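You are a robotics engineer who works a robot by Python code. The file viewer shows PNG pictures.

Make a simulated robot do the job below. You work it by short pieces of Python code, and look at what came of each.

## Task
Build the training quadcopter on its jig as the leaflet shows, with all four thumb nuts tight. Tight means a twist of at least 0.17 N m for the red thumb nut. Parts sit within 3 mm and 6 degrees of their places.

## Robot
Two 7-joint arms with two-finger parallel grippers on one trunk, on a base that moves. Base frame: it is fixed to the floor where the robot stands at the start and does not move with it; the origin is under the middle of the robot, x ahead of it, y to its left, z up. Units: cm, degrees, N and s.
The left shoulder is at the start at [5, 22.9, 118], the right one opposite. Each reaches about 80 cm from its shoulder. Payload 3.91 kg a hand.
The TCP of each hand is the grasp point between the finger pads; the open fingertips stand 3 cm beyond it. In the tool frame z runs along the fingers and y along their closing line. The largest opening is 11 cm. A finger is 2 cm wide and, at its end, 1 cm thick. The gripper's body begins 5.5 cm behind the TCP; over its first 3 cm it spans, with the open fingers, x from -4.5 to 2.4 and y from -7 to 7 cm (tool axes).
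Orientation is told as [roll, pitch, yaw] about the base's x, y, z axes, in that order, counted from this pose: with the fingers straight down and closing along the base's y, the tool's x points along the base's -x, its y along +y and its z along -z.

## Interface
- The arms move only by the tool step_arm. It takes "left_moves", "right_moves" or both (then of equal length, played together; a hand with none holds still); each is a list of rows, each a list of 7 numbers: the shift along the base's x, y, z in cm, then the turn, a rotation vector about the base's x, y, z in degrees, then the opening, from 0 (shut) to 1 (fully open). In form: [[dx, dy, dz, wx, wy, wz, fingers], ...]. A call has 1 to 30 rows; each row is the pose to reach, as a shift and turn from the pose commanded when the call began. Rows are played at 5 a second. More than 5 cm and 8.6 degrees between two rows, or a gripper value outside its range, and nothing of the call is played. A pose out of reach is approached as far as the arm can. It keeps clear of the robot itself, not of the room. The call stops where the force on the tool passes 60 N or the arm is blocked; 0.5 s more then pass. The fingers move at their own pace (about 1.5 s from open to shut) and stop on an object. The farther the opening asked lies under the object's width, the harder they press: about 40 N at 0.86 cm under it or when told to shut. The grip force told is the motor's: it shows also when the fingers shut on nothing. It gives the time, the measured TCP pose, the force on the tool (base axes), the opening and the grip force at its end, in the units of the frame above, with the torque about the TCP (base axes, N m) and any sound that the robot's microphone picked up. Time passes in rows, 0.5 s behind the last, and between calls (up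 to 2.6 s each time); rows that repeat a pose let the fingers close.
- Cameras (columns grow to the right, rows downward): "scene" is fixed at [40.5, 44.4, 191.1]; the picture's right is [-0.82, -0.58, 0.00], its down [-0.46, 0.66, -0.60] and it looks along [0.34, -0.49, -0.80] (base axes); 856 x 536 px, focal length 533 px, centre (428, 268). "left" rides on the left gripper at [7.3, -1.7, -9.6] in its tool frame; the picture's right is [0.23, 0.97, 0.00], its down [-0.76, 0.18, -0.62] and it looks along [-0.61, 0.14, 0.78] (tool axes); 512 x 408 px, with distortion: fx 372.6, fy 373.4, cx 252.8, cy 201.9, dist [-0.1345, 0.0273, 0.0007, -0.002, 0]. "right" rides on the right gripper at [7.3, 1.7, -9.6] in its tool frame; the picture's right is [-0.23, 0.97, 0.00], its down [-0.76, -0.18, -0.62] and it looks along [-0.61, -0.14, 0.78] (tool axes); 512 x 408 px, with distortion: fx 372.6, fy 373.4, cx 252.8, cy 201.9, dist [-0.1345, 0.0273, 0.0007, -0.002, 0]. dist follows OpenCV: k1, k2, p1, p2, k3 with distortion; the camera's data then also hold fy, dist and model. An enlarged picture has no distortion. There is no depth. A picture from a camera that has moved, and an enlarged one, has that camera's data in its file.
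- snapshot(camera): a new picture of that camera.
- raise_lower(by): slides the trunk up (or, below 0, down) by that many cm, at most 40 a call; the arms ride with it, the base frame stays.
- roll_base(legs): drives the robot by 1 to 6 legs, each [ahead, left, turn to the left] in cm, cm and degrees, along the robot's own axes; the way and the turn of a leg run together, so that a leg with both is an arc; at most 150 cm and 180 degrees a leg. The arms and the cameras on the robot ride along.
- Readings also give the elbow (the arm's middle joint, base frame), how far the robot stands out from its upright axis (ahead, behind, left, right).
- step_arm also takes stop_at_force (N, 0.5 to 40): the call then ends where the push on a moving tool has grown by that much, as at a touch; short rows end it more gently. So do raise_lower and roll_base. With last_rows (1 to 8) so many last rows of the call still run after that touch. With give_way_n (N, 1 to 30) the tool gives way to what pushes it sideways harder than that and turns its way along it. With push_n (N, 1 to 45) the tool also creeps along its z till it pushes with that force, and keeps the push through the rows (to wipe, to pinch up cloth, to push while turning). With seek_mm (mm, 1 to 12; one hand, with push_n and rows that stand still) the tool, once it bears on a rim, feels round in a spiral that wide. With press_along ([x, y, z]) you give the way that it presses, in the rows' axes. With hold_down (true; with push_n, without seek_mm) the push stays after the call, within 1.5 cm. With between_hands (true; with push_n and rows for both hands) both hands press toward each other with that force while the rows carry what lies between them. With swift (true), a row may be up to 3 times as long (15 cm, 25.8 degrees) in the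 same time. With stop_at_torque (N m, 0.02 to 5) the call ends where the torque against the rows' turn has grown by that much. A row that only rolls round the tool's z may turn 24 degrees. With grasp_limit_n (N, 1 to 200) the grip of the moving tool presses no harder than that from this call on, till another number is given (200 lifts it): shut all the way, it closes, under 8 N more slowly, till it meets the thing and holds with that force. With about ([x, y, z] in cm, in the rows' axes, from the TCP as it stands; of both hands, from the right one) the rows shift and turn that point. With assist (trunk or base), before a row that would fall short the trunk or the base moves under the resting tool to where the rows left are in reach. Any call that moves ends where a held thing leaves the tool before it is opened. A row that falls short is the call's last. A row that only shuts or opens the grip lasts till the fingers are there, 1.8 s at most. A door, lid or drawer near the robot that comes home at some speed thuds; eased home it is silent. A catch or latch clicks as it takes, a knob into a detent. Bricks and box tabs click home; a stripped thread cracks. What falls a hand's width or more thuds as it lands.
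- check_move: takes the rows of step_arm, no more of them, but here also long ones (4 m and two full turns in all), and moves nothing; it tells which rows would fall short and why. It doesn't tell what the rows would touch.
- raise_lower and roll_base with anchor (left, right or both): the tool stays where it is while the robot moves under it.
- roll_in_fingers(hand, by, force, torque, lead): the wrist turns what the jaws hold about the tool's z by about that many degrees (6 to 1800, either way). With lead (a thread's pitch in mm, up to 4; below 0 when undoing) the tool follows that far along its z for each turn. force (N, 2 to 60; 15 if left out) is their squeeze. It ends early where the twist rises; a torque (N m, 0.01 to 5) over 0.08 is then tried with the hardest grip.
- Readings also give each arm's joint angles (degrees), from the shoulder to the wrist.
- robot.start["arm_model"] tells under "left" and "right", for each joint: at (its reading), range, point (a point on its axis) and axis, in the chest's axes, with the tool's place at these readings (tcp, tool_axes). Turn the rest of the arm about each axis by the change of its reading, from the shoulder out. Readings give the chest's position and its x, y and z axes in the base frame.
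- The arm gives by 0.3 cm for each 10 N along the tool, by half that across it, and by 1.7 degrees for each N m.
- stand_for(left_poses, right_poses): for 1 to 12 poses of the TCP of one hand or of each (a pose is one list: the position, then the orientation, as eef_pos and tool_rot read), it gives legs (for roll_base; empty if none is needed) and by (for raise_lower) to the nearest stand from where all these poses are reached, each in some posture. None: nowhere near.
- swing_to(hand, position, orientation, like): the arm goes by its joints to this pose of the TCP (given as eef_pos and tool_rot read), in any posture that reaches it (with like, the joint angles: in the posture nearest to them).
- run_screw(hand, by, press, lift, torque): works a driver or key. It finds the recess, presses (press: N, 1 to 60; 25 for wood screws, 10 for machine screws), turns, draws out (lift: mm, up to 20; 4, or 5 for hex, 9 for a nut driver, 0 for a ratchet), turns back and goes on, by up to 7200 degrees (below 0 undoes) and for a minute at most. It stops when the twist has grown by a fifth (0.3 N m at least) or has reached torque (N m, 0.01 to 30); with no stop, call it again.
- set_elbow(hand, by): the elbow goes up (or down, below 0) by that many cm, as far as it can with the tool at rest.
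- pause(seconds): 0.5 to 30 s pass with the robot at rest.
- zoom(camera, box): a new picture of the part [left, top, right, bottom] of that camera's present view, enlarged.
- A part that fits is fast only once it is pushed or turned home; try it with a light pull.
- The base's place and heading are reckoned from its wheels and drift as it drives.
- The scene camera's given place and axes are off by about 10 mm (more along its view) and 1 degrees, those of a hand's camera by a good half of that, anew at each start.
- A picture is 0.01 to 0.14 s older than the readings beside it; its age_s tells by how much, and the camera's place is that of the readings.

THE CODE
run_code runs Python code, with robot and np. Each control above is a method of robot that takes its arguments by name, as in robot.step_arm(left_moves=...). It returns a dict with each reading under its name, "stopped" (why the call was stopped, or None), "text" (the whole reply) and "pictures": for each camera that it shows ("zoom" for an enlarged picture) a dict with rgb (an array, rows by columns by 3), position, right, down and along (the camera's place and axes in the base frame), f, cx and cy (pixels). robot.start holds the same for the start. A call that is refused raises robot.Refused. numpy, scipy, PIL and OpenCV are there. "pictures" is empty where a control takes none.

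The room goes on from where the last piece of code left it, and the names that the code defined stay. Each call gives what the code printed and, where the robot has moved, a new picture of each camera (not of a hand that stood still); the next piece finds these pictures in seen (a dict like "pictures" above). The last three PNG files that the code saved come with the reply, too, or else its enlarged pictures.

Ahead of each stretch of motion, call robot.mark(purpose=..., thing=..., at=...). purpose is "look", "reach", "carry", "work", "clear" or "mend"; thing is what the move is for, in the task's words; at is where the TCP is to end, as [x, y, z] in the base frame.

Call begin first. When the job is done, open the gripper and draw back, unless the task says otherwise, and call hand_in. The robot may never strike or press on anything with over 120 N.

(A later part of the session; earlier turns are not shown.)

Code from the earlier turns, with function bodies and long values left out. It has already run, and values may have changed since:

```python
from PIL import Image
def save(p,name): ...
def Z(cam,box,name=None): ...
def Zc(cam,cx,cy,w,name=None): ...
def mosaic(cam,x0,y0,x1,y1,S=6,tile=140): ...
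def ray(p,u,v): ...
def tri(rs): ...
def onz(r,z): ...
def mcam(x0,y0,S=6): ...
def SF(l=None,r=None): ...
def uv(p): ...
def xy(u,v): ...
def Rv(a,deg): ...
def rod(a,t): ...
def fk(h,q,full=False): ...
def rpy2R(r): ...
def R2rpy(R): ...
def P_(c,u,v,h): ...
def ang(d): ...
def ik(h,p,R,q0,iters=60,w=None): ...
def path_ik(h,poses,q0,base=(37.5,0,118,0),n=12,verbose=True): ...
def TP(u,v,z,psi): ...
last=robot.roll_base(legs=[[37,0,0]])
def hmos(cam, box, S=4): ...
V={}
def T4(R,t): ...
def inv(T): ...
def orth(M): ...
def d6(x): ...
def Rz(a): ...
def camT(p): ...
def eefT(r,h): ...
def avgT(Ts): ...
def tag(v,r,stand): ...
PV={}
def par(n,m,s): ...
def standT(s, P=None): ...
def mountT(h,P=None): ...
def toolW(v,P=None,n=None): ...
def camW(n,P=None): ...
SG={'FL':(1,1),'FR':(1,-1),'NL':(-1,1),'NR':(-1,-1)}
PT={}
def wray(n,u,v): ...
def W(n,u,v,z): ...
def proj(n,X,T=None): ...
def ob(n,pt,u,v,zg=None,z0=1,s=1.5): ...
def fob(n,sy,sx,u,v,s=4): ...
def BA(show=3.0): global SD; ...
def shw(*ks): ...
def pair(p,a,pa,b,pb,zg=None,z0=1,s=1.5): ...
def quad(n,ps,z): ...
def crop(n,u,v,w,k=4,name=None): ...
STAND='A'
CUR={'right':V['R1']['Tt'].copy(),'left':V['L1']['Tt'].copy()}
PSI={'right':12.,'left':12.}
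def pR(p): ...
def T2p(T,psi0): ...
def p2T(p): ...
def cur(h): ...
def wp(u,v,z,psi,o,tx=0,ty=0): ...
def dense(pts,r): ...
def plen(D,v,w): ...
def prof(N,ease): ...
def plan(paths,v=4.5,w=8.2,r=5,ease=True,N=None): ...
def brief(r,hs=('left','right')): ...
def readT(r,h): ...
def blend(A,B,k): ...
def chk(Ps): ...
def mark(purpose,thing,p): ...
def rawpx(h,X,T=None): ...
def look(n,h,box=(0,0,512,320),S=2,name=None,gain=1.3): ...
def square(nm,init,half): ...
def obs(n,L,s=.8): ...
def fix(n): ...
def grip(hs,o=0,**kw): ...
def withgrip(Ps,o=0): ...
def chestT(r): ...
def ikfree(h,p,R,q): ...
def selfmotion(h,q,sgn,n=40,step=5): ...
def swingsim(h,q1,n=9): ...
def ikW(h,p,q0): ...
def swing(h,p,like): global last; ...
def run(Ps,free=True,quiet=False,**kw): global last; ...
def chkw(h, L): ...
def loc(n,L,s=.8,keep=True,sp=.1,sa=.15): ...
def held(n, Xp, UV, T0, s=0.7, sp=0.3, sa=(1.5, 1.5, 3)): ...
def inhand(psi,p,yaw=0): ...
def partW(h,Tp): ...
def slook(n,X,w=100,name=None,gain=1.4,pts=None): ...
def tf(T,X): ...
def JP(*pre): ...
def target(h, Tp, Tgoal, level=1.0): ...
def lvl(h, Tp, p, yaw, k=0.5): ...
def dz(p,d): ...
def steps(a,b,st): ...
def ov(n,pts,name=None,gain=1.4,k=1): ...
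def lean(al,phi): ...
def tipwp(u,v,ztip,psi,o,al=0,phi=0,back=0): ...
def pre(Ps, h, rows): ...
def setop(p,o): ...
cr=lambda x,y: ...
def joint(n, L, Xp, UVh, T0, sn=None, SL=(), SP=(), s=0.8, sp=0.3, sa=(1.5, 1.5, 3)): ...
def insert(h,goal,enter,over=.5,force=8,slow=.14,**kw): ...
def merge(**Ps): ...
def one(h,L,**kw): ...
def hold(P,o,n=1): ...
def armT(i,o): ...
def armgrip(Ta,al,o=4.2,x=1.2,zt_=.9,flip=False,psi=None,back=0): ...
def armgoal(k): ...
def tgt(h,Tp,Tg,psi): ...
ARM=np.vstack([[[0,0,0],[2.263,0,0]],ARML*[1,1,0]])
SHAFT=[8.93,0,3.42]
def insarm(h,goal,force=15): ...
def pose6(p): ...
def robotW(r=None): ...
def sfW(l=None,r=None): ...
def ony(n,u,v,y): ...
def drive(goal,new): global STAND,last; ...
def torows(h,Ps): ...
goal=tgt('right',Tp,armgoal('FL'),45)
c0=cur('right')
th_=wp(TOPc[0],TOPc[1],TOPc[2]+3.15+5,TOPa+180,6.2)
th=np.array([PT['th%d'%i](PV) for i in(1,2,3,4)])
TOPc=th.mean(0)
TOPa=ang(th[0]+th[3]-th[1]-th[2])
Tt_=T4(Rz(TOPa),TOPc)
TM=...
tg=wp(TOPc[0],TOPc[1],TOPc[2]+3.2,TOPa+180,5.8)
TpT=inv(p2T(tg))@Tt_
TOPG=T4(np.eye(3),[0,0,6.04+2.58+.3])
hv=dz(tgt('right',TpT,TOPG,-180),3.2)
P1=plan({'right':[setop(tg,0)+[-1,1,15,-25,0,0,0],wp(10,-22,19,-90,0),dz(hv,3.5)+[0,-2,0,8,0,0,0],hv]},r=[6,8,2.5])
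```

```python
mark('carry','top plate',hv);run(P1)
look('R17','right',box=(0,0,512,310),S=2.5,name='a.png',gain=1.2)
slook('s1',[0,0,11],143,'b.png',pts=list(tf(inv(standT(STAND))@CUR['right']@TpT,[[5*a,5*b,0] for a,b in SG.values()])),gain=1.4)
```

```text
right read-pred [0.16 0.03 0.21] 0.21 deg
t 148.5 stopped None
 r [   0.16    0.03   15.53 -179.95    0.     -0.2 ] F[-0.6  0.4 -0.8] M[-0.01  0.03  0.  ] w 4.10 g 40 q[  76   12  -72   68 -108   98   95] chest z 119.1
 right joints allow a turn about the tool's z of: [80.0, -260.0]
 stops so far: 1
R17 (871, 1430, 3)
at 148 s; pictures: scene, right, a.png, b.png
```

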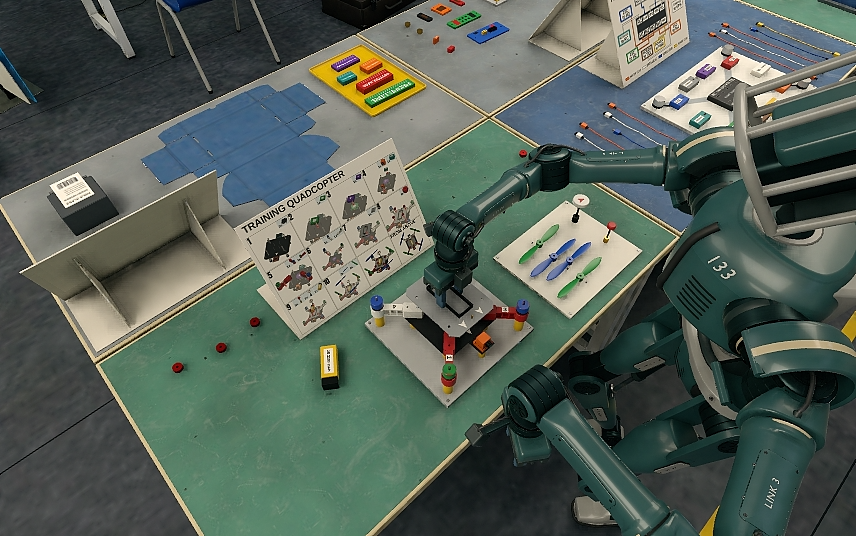

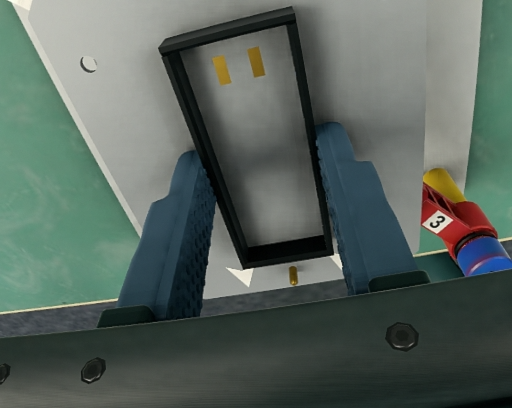

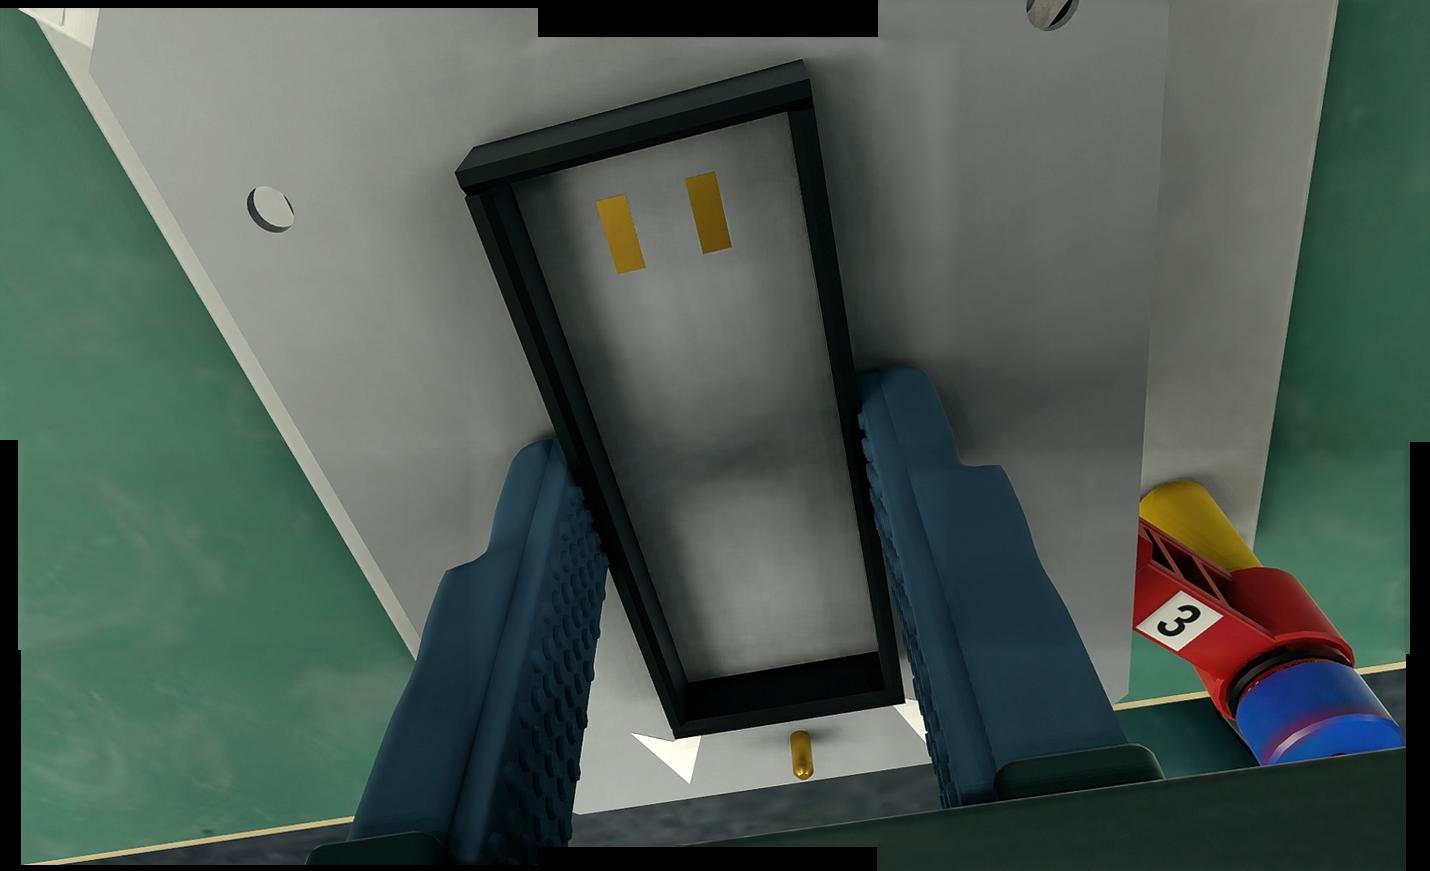

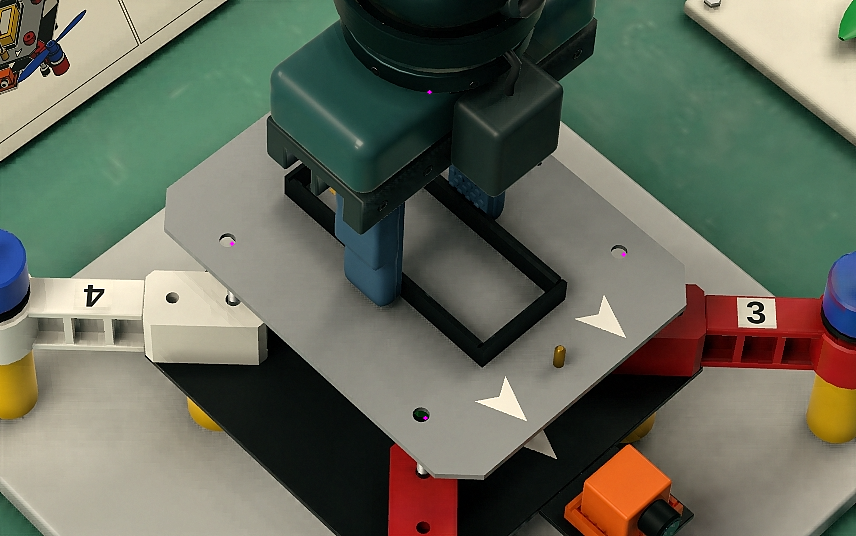

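```python
TPM={'c0':[4.1,.8,0],'c1':[4.1,.4,0],'c2':[3.1,.4,0],'c3':[3.1,.8,0],'c4':[4.1,-.4,0],'c5':[4.1,-.8,0],'c6':[3.1,-.8,0],'c7':[3.1,-.4,0],'tL':[-7.72,2.5,0],'tR':[-7.72,-2.5,0],'wLo':[-5.92,3.25,0],'wRo':[-5.92,-3.25,0],'wLi':[-5.92,1.75,0],'wRi':[-5.92,-1.75,0],'nL':[-6.37,2.5,0],'nR':[-6.37,-2.5,0],'hFL':[5,5,0],'hFR':[5,-5,0],'hNL':[-5,5,0],'hNR':[-5,-5,0]}
l3=tf(armgoal('NR'),ARM[2:]);l1=tf(armgoal('NL'),ARM[2:])
LM=[(l3[1],1181,591),(l3[2],1222,615),(l3[3],1178,651),(l3[0],1137,627)]
ks=['c0','c1','c2','c3','c4','c5','c6','c7','tL','wLo','hFL']
Tp=joint('R17',LM,[TPM[k] for k in ks],[(596,201),(625,194),(646,268),(618,274),(685,178),(715,171),(732,247),(703,254),(691,783),(632,734),(271,209)],TpT,'s1',[('arT',557,459),(l3[1],737,297),(l3[2],774,298),(l3[3],776,328),(l3[0],738,327)],[(TPM['hFL'],228,240),(TPM['hNL'],421,414),(TPM['hNR'],619,251),(TPM['tL'],527,421),(TPM['tR'],627,339),(TPM['wLo'],475,402),(TPM['wRo'],604,294)],sp=.1,sa=(1,1.5,.7))
```

```text
dv [ 0.07  0.05 -0.03 -0.08  0.01  0.02] held [ 0.01  0.   -0.08 -0.01 -0.06  0.04] off [-1.89 -0.62]
  res [[0.1, -1.0], [2.1, 0.2], [-0.5, -0.0], [-1.4, 0.7]]
  res [[-0.2, 0.1], [0.2, -0.3], [0.1, -0.6], [0.0, 0.1], [-0.1, 0.6], [0.2, -0.1], [0.2, -0.1], [0.2, -0.2], [-0.7, 0.8], [-0.2, -1.1], [-0.1, 0.7]]
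  res [[-1.6, 0.7], [-0.2, -0.1], [1.0, -0.1], [0.5, 0.1], [0.7, 0.0]]
  res [[-0.2, 0.0], [0.1, 0.4], [0.2, -0.1], [0.3, 0.4], [-0.7, -1.1], [0.4, -0.5], [0.1, 0.4]]
fix right [   0.19   -0.02   15.47 -179.99   -0.04   -0.14    0.  ]
part at [ 0.2  -0.02 12.19] rpy [-0.06 -0.2   0.05]
at 148 s; pictures: none, as the robot has not moved
```

```python
goal=tgt('right',Tp,TOPG,-180)
mark('carry','top plate',goal)
insert('right',goal,1.88,over=.9,force=15)
slook('s1',[0,0,9],143,'a.png',pts=[[5*a,5*b,8.92] for a,b in SG.values()]+list(tf(TOPG,[TPM[k] for k in('tL','tR','wLo','wRo')])),gain=1.4)
```

```text
22 rows; goal [  -0.     -0.     12.2  -180.04    0.01    0.06    0.  ]
  right read-pred [-0.06  0.07  1.05] 0.20 deg
t 153.5 stopped stopped in row 22 (right hand): the force on the tool changed by as much as was asked; the commanded pose now lies on the row's line, as far along as the tool got
 r [  -0.07    0.06   12.35 -179.95   -0.1     0.2 ] F[ 0.4 -0.6  2.2] M[-0.05  0.02 -0.02] w 4.10 g 40 q[  74   11  -74   67 -110   95   95] chest z 119.1
 right joints allow a turn about the tool's z of: [80.0, -270.0]
 stops so far: 1
 stopped in row 22 (right hand): the force on the tool changed by as much as was asked; the commanded pose now lies on the row's line, as far along as the tool got
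at 153 s; pictures: scene, right, a.png
```

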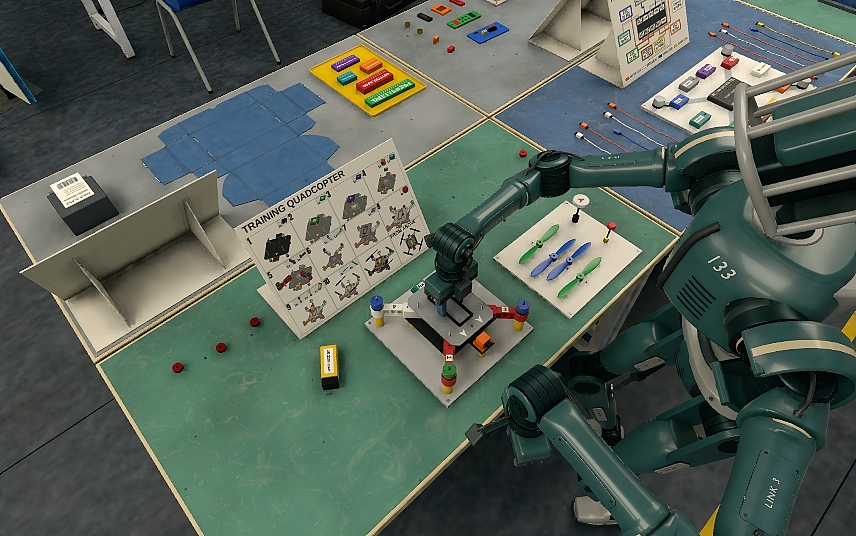

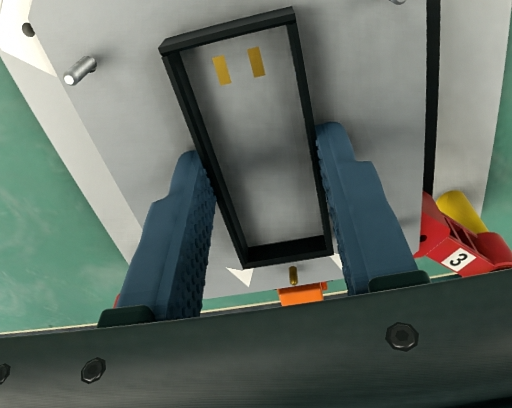

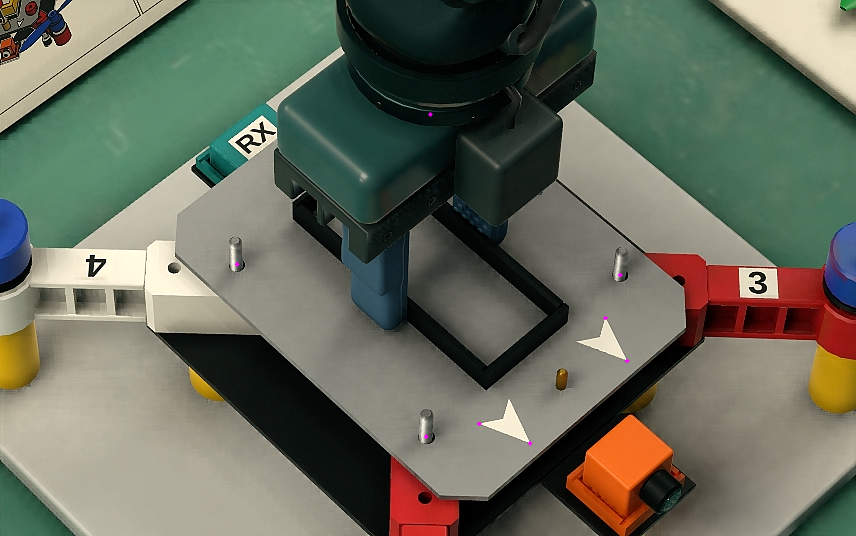

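```python
CUR['right']=standT(STAND)@p2T(goal)
c0=cur('right');mark('clear','top plate',c0);grip(['right'],5.3,quiet=True)
N4=PT['nut4'](PV);print(N4)
nh=wp(N4[0],N4[1],3.3+5,-40,4.2)
mark('reach','red thumb nut',nh)
P1=plan({'right':[dz(cur('right'),6.5),wp(22,-48,17,-65,4.2),dz(nh,3),nh]},r=[3,6,2]);q=chk(P1);run(P1)
look('R18','right',box=(120,0,400,200),S=3.5,name='a.png',gain=1.3)
```

```text
[ 27.79 -58.28   1.4 ]
21 rows: every row is in reach
  right read-pred [-0.32 -0.13 -0.02] 0.11 deg
t 158.7 stopped None
 r [ 27.48 -58.41   8.28 -39.95  -0.08   0.06] F[ 0.2  0.4 -1. ] M[-0.02 -0.03  0.03] w 4.18 g 0 q[  55   84  -70   64  -86   75 -120] chest z 119.1
 right joints allow a turn about the tool's z of: [290.0, -50.0]
 stops so far: 1
R18 (750, 1062, 3)
at 159 s; pictures: scene, right, a.png
```

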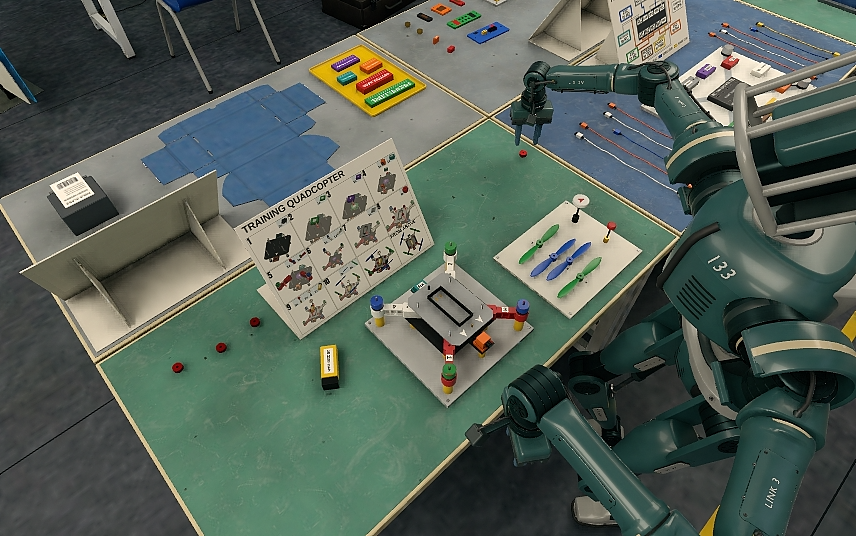

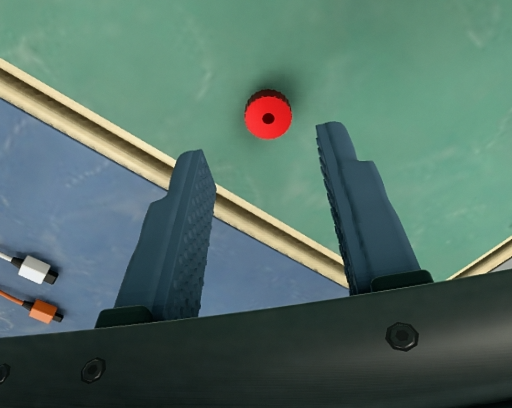

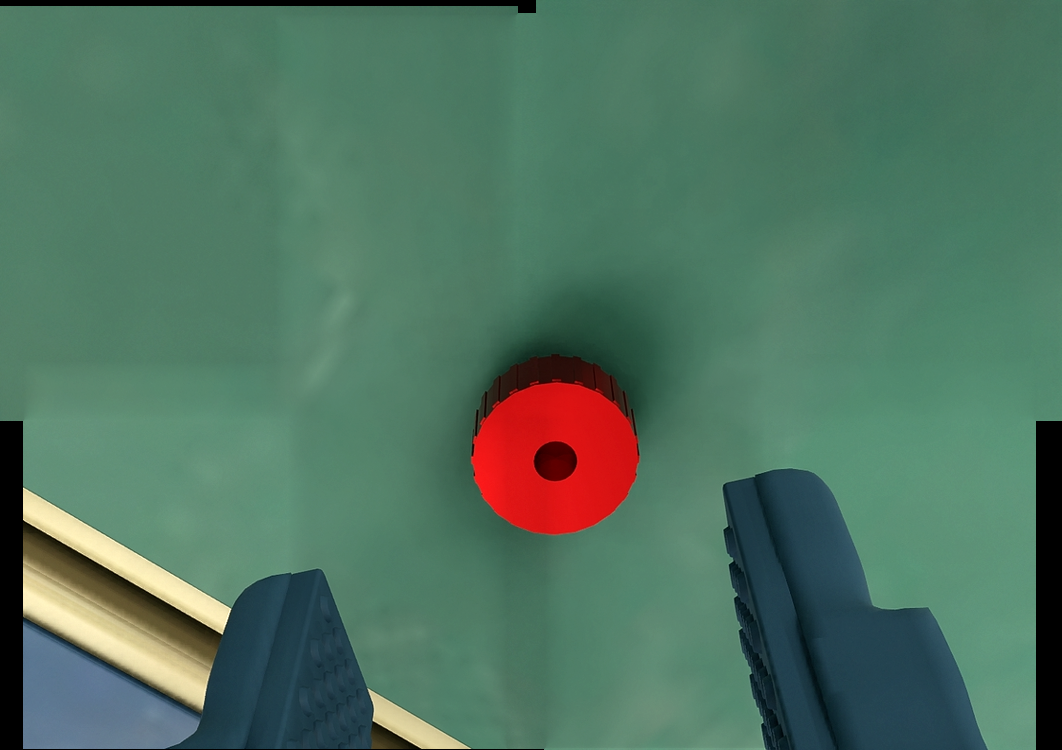

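```python
obs('R18',[('nut4',555,461)]);BA();shw('dvR18','znut');fix('R18');N4=PT['nut4'](PV);print(N4,np.linalg.norm(W('R18',472,458,1.4)-W('R18',639,458,1.4)))
ng=wp(N4[0],N4[1],3.3,-40,3.8)
mark('reach','red thumb nut',ng)
run({'right':hold(one('right',[ng],v=1.6),0)})
hv=wp(5,-5,15.0,40,0)
mark('carry','red thumb nut',hv)
P1=plan({'right':[setop(ng,0)+[-2,4,13,10,0,0,0],dz(hv,3)+[1,-3,0,-5,0,0,0],hv]},r=[7,2.5]);q=chk(P1);run(P1)
look('R19','right',box=(0,0,512,300),S=2.5,name='a.png',gain=1.2)
slook('s1',[3,-3,10],100,'b.png',pts=JP('stud'),gain=1.4)
```

```text
rms 0.5531835071323955 fing 2.9335717365990996
  bad ('R8', 'puFL', 591, 66, 0.8) [-2.51 -1.48]
  bad ('R8', 'puFR', 746, 720, 0.8) [-0.91  2.93]
dvR18 [0.066, -0.047, 0.028, 0.012, 0.016, -0.0] +- [0.045, 0.038, 0.065, 0.099, 0.099, 0.1]
znut [1.404] +- [0.034]
fix right [ 27.5  -58.33   8.23 -39.98  -0.06   0.06   4.2 ]
[ 27.8  -58.28   1.4 ] 2.219281597167735
  right read-pred [0.04 0.04 0.01] 0.51 deg
t 160.6 stopped None
 r [ 27.83 -58.25   3.31 -39.97  -0.4   -0.32] F[-0.5  0.5  0.6] M[0.   0.   0.01] w 2.08 g 40 q[  50   80  -72   58  -85   69 -122] chest z 119.1
 right joints allow a turn about the tool's z of: [290.0, -50.0]
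 stops so far: 1
17 rows: every row is in reach
  right read-pred [-0.03  0.12 -0.24] 0.51 deg
t 164.5 stopped None
 r [ 4.97 -4.88 14.76 39.93  0.32 -0.38] F[-0.9 -0.7 -0.1] M[0.02 0.01 0.01] w 2.03 g 40 q[  78   22  -76   74 -104   95 -128] chest z 119.1
 right joints allow a turn about the tool's z of: [310.0, -40.0]
 stops so far: 1
R19 (843, 1430, 3)
at 164 s; pictures: scene, right, a.png, b.png
```

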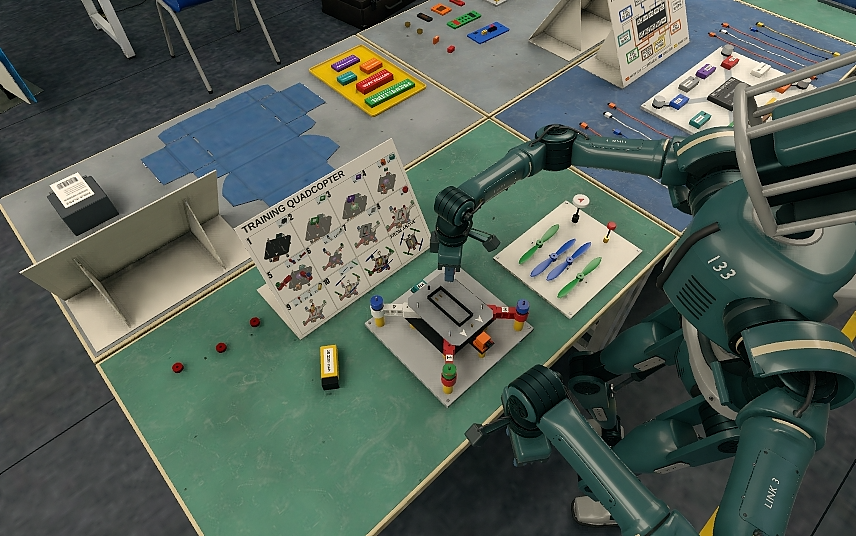

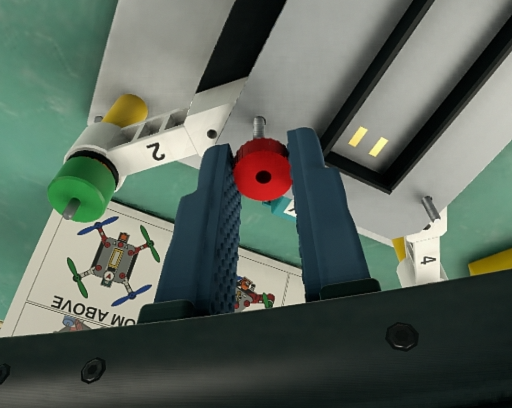

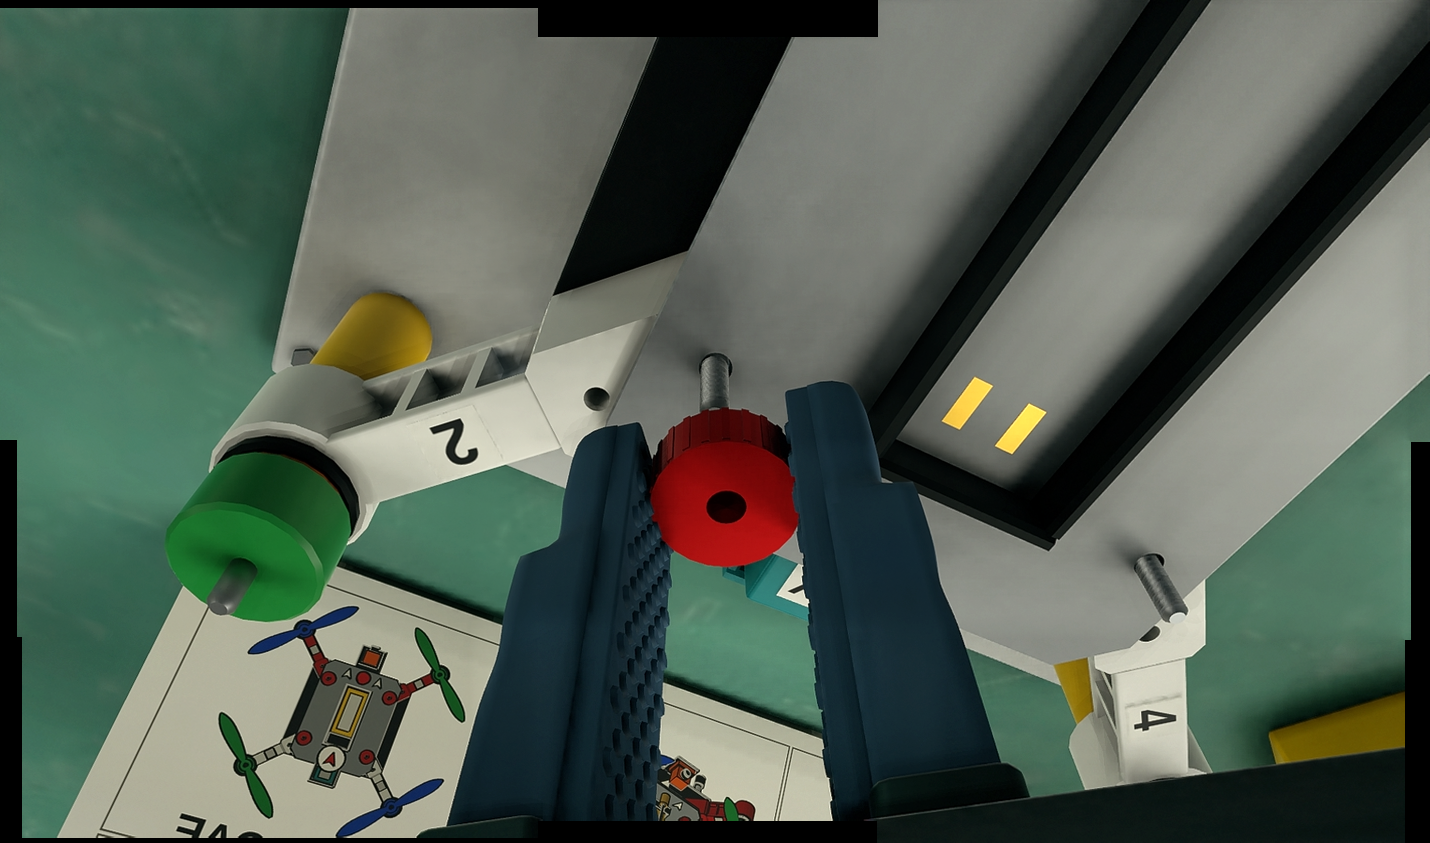

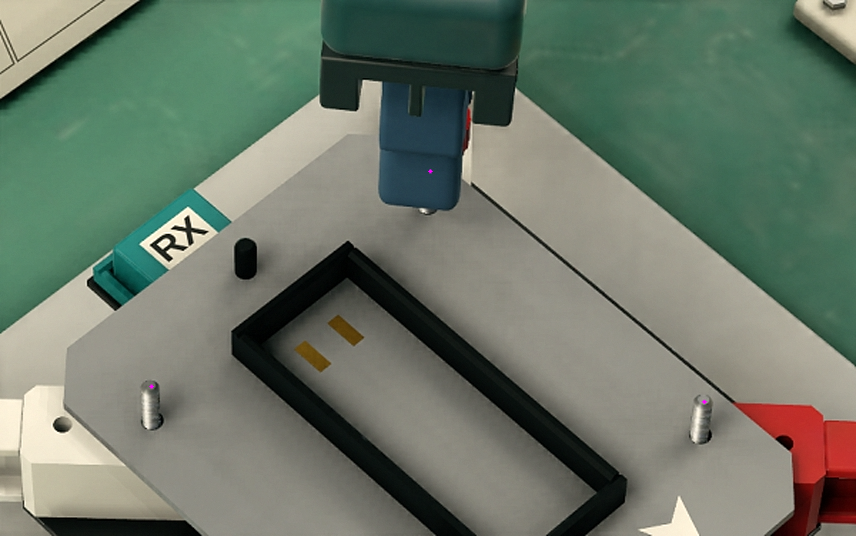

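```python
par('top',[0,0,0,8.92],[.06,.06,.4,.08])
for k,X in TPM.items(): PT['t'+k]=(lambda P,X=np.array(X,float): Rz(P['top'][2])@X+[P['top'][0],P['top'][1],P['top'][3]])
for k in SG:
    par('am'+k,[0,0,0],[.05,.05,.05]);PT['shaft'+k]=(lambda P,k=k: tf(armgoal(k),SHAFT)+P['am'+k])
V['sE']=V['s1']
obs('sE',[('tc0',294,349),('tc1',307,340),('tc2',331,363),('tc3',318,372),('tc4',328,323),('tc5',341,314),('tc6',364,337),('tc7',351,346),('twRo',679,495),('studFL',150,386),('studNR',703,400)])
LM=[('tc6',976,377),('tc7',993,385),('tc4',959,430),('tc5',942,422),('tc2',1029,403),('tc3',1047,412),('tc0',1013,454),('tc1',995,446),('studFL',1179,618),('shaftFR',218,609)]
obs('R19',LM);obs('R19',[('thFR',715,367)],s=1.5);BA();shw('top','dvR19','amFR');fix('R19')
def toolray(n,u,v):
    M=mountT(V[n]['cam']);w=V[n];d=M[:3,:3]@np.array([(u-w['cx'])/w['f'],(v-w['cy'])/w['f'],1]);return M[:3,3],d/np.linalg.norm(d)
for zz in(1.8,1.9,2.0): print(zz,onz(toolray('R19',726,507),zz),np.linalg.norm(onz(toolray('R19',722,441),zz)-onz(toolray('R19',724,567),zz)))
Xn=onz(toolray('R19',726,507),1.9);Tw=inv(standT(STAND))@CUR['right'];print(tf(Tw,Xn))
circ=lambda c,r,n=24:[np.array(c)+[r*np.cos(a),r*np.sin(a),0] for a in np.linspace(0,2*np.pi,n,endpoint=False)]
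im=ov('R19',list(tf(Tw,circ(Xn,1.1)+circ(Xn+[0,0,1.4],1.1)))+circ([5,-5,8.92],.25,8)+circ([5,-5,10.2],.25,8),k=3,gain=1.4);Image.fromarray(im[990:1800,1800:2600]).save('a.png')
```

```text
rms 0.5909179225812662 fing 2.921003047052714
  bad ('R8', 'puFL', 591, 66, 0.8) [-2.49 -1.48]
  bad ('R8', 'puFR', 746, 720, 0.8) [-0.88  2.89]
  bad ('sE', 'tc3', 318, 372, 0.8) [ 2.65 -0.04]
  bad ('sE', 'tc5', 341, 314, 0.8) [-2.64  0.15]
  bad ('sE', 'tc7', 351, 346, 0.8) [ 2.8  -0.22]
top [-0.015, -0.017, 0.127, 8.882] +- [0.012, 0.012, 0.121, 0.037]
dvR19 [-0.044, 0.03, 0.035, -0.02, -0.012, 0.0] +- [0.04, 0.037, 0.036, 0.094, 0.098, 0.086]
amFR [0.038, 0.015, 0.039] +- [0.042, 0.031, 0.041]
fix right [ 5.02 -4.83 14.78 39.9   0.24 -0.28  0.  ]
1.8 [-0.   -0.01  1.8 ] 2.1851565925921985
1.9 [-0.07 -0.02  1.9 ] 2.2050214258970375
2.0 [-0.14 -0.04  2.  ] 2.2248862592018726
[ 5.1  -4.79 12.88]
at 164 s; pictures: a.png
```

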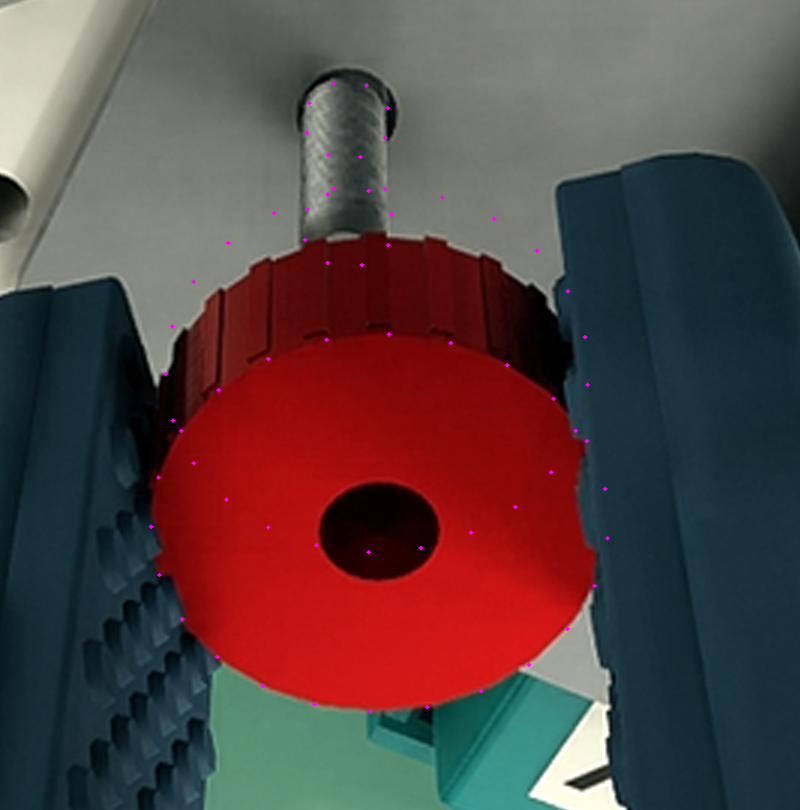

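```python
def nutgoal(h,Xn,k,zb):  # tool pose that puts the nut's bottom at zb on stud k
    p=cur(h);p[4:6]=0;s=SG[k];p[:3]=np.array([5*s[0],5*s[1],zb+1.4])-pR(p)@Xn;return p
goal=nutgoal('right',Xn,'FR',10.5);print(goal)
mark('carry','red thumb nut',goal)
rows=steps(cur('right'),dz(goal,.3),.25)+steps(dz(goal,.3),dz(goal,-1.7),.1)
run({'right':np.array(rows)},stop_at_force=4)
look('R20','right',box=(180,60,340,220),S=4,name='a.png',gain=1.3)
```

```text
[ 4.93 -5.03 13.8  39.9   0.    0.    0.  ]
  right read-pred [ 0.25 -0.02  1.46] 0.19 deg
t 167.7 stopped stopped in row 14 (right hand): the force on the tool changed by as much as was asked; the commanded pose now lies on the row's line, as far along as the tool got
 r [ 5.18 -5.05 13.56 39.72  0.    0.  ] F[0.2 0.7 0.6] M[ 0.01  0.02 -0.01] w 2.03 g 40 q[  77   23  -77   74 -104   94 -128] chest z 119.1
 right joints allow a turn about the tool's z of: [310.0, -40.0]
 stops so far: 1
 stopped in row 14 (right hand): the force on the tool changed by as much as was asked; the commanded pose now lies on the row's line, as far along as the tool got
R20 (658, 662, 3)
at 168 s; pictures: scene, right, a.png
```

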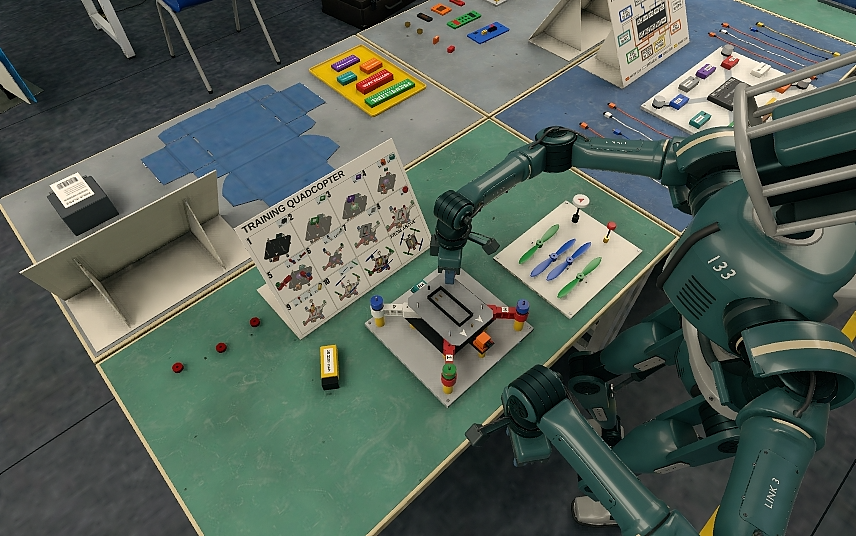

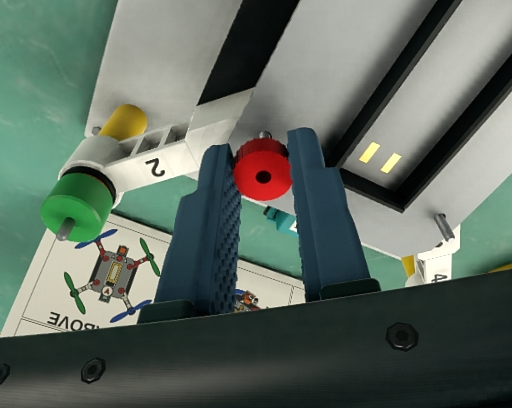

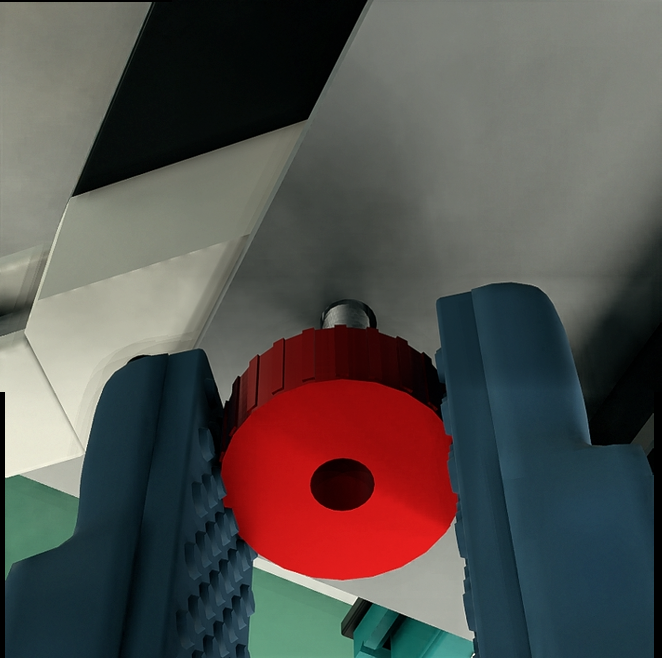

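```python
look('R20','right',box=(0,60,512,280),S=2.5)
ov('R20',[PT[k](PV) for k in('tc0','tc1','tc2','tc3','tc4','tc5','tc6','tc7','studFL','shaftFR','thFR')],'a.png',gain=1.2)
```

```text
R20 (617, 1400, 3)
at 168 s; pictures: a.png
```

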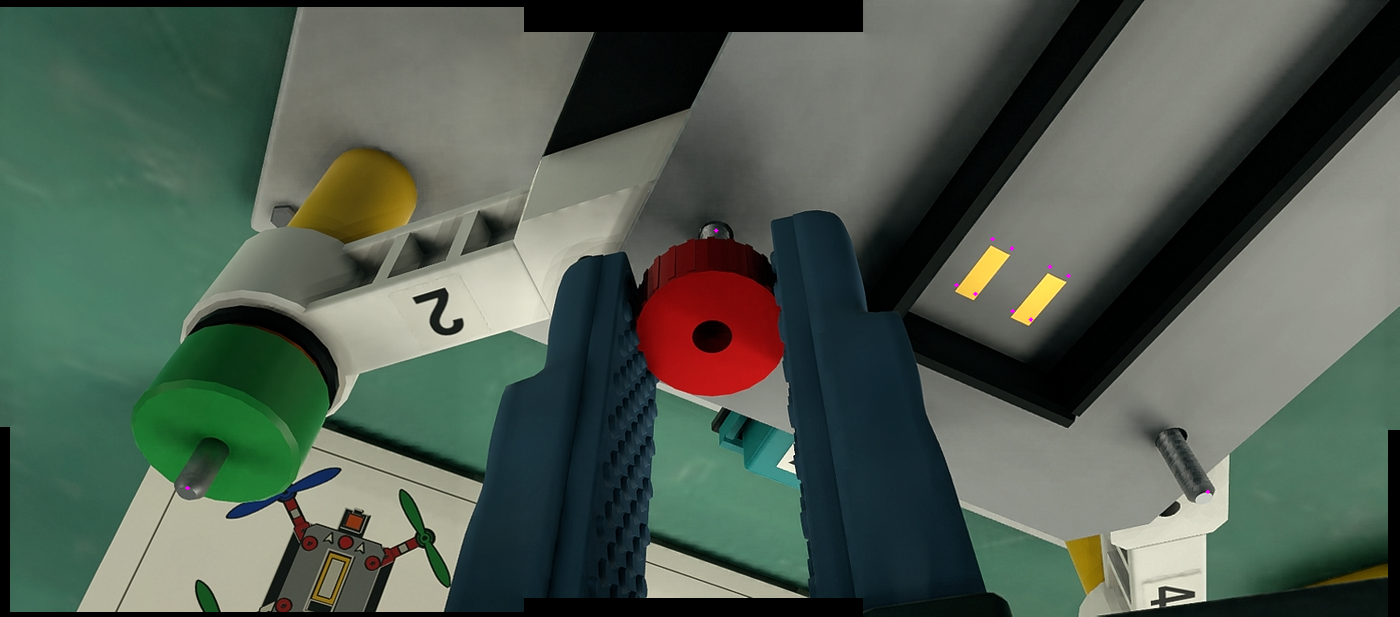

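```python
loc('R20',[('tc6',991,246),('tc7',1010,255),('tc4',974,300),('tc5',955,291),('tc2',1048,274),('tc3',1067,283),('tc0',1030,326),('tc1',1011,317),('studFL',1205,496),('shaftFR',187,493)],keep=False)
Xn=onz(toolray('R20',712,336),1.9);print(Xn,tf(inv(standT(STAND))@CUR['right'],Xn))
```

```text
R20 dv [ 0.1   0.03  0.04 -0.02 -0.02 -0.12] res [[0.1, -0.4], [0.4, -0.0], [-0.1, 0.1], [0.1, 0.4], [0.2, -0.7], [-0.3, -0.7], [-0.9, -0.4], [-0.1, 0.2], [0.2, 1.4], [0.4, 0.3]]
fix right [ 5.08 -5.06 13.52 39.86  0.   -0.02  0.  ]
[-0.06 -0.02  1.9 ] [ 5.14 -5.03 11.62]
at 168 s; pictures: none, as the robot has not moved
```

```python
c0=cur('right');g1=c0+[-.14,.03,.03,0,0,0,0]
rows=[g1]+steps(g1,dz(g1,-1.5),.1)
run({'right':np.array(rows)},stop_at_force=5)
look('R21','right',box=(0,60,512,280),S=2.5)
ov('R21',[PT[k](PV) for k in('tc0','tc1','tc2','tc3','tc4','tc5','tc6','tc7','studFL','shaftFR','thFR')],'a.png',gain=1.2)
```

```text
right read-pred [-0.04 -0.02  1.5 ] 0.32 deg
t 169.3 stopped stopped in row 5 (right hand): the force on the tool changed by as much as was asked; the commanded pose now lies on the row's line, as far along as the tool got
 r [ 4.89 -5.05 13.55 39.72  0.19 -0.23] F[0.2 1.2 0.4] M[ 0.03 -0.08  0.05] w 2.03 g 40 q[  77   23  -77   75 -104   94 -128] chest z 119.1
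 right joints allow a turn about the tool's z of: [310.0, -40.0]
 stops so far: 1
 stopped in row 5 (right hand): the force on the tool changed by as much as was asked; the commanded pose now lies on the row's line, as far along as the tool got
R21 (617, 1400, 3)
at 169 s; pictures: scene, a.png
```

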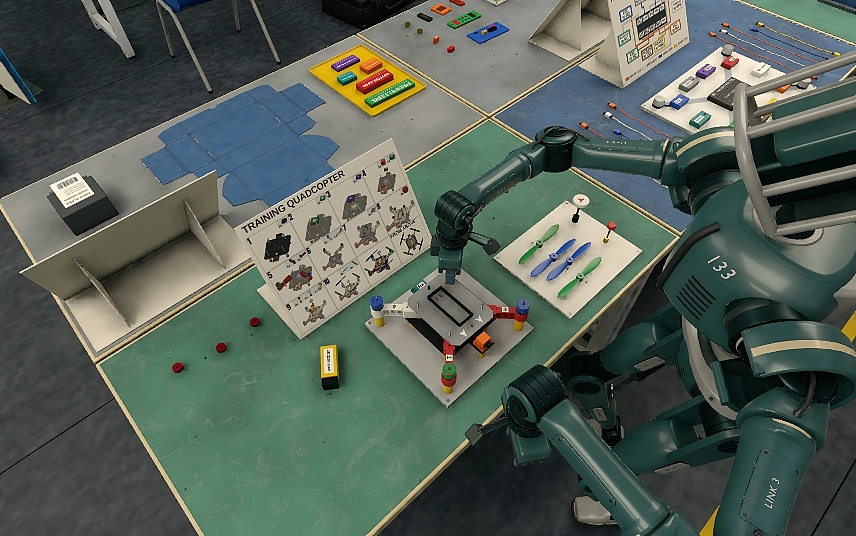

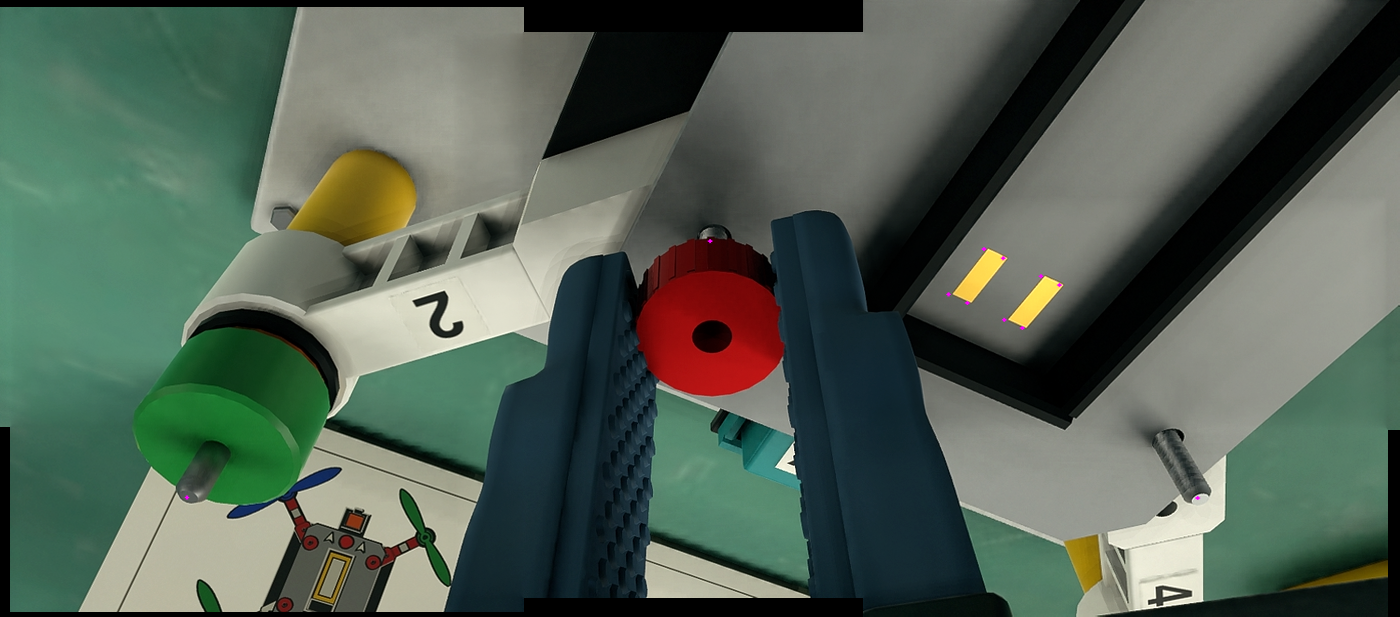

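```python
def rollrows(h,deg,st=20,o=0):
    zb=CUR[h][:3,2];zb=np.array([0,0,-1.]);n=int(np.ceil(abs(deg)/st))
    return [[0,0,0,*[float(x) for x in zb*deg*(i+1)/n],o] for i in range(n)]
def after(h,dpsi=0):
    CUR[h]=readT(last,h);PSI[h]=T2p(inv(standT(STAND))@CUR[h],PSI[h]+dpsi)[3];brief(last,[h])
mark('work','red thumb nut',cur('right'))
last=robot.step_arm(right_moves=rollrows('right',280),push_n=4,stop_at_torque=.12);after('right',-280)
look('R22','right',box=(0,0,512,300),S=2.5)
ov('R22',[PT[k](PV) for k in('tc0','tc1','tc2','tc3','tc4','tc5','tc6','tc7','studFL','studNR','studNL','shaftFR','shaftNR','ttL','ttR','twRo','twLo')],'a.png',gain=1.2)
```

```text
t 172.6 stopped None
 r [   4.91   -5.17   12.3  -240.38    0.      0.  ] F[ 0.1 -0.8  3.4] M[-0.01  0.05  0.05] w 2.03 g 40 q[  62   17  -54   74 -124  106  146] chest z 119.1
 right joints allow a turn about the tool's z of: [30.0, -320.0]
 stops so far: 1
R22 (843, 1430, 3)
at 173 s; pictures: scene, right, a.png
```

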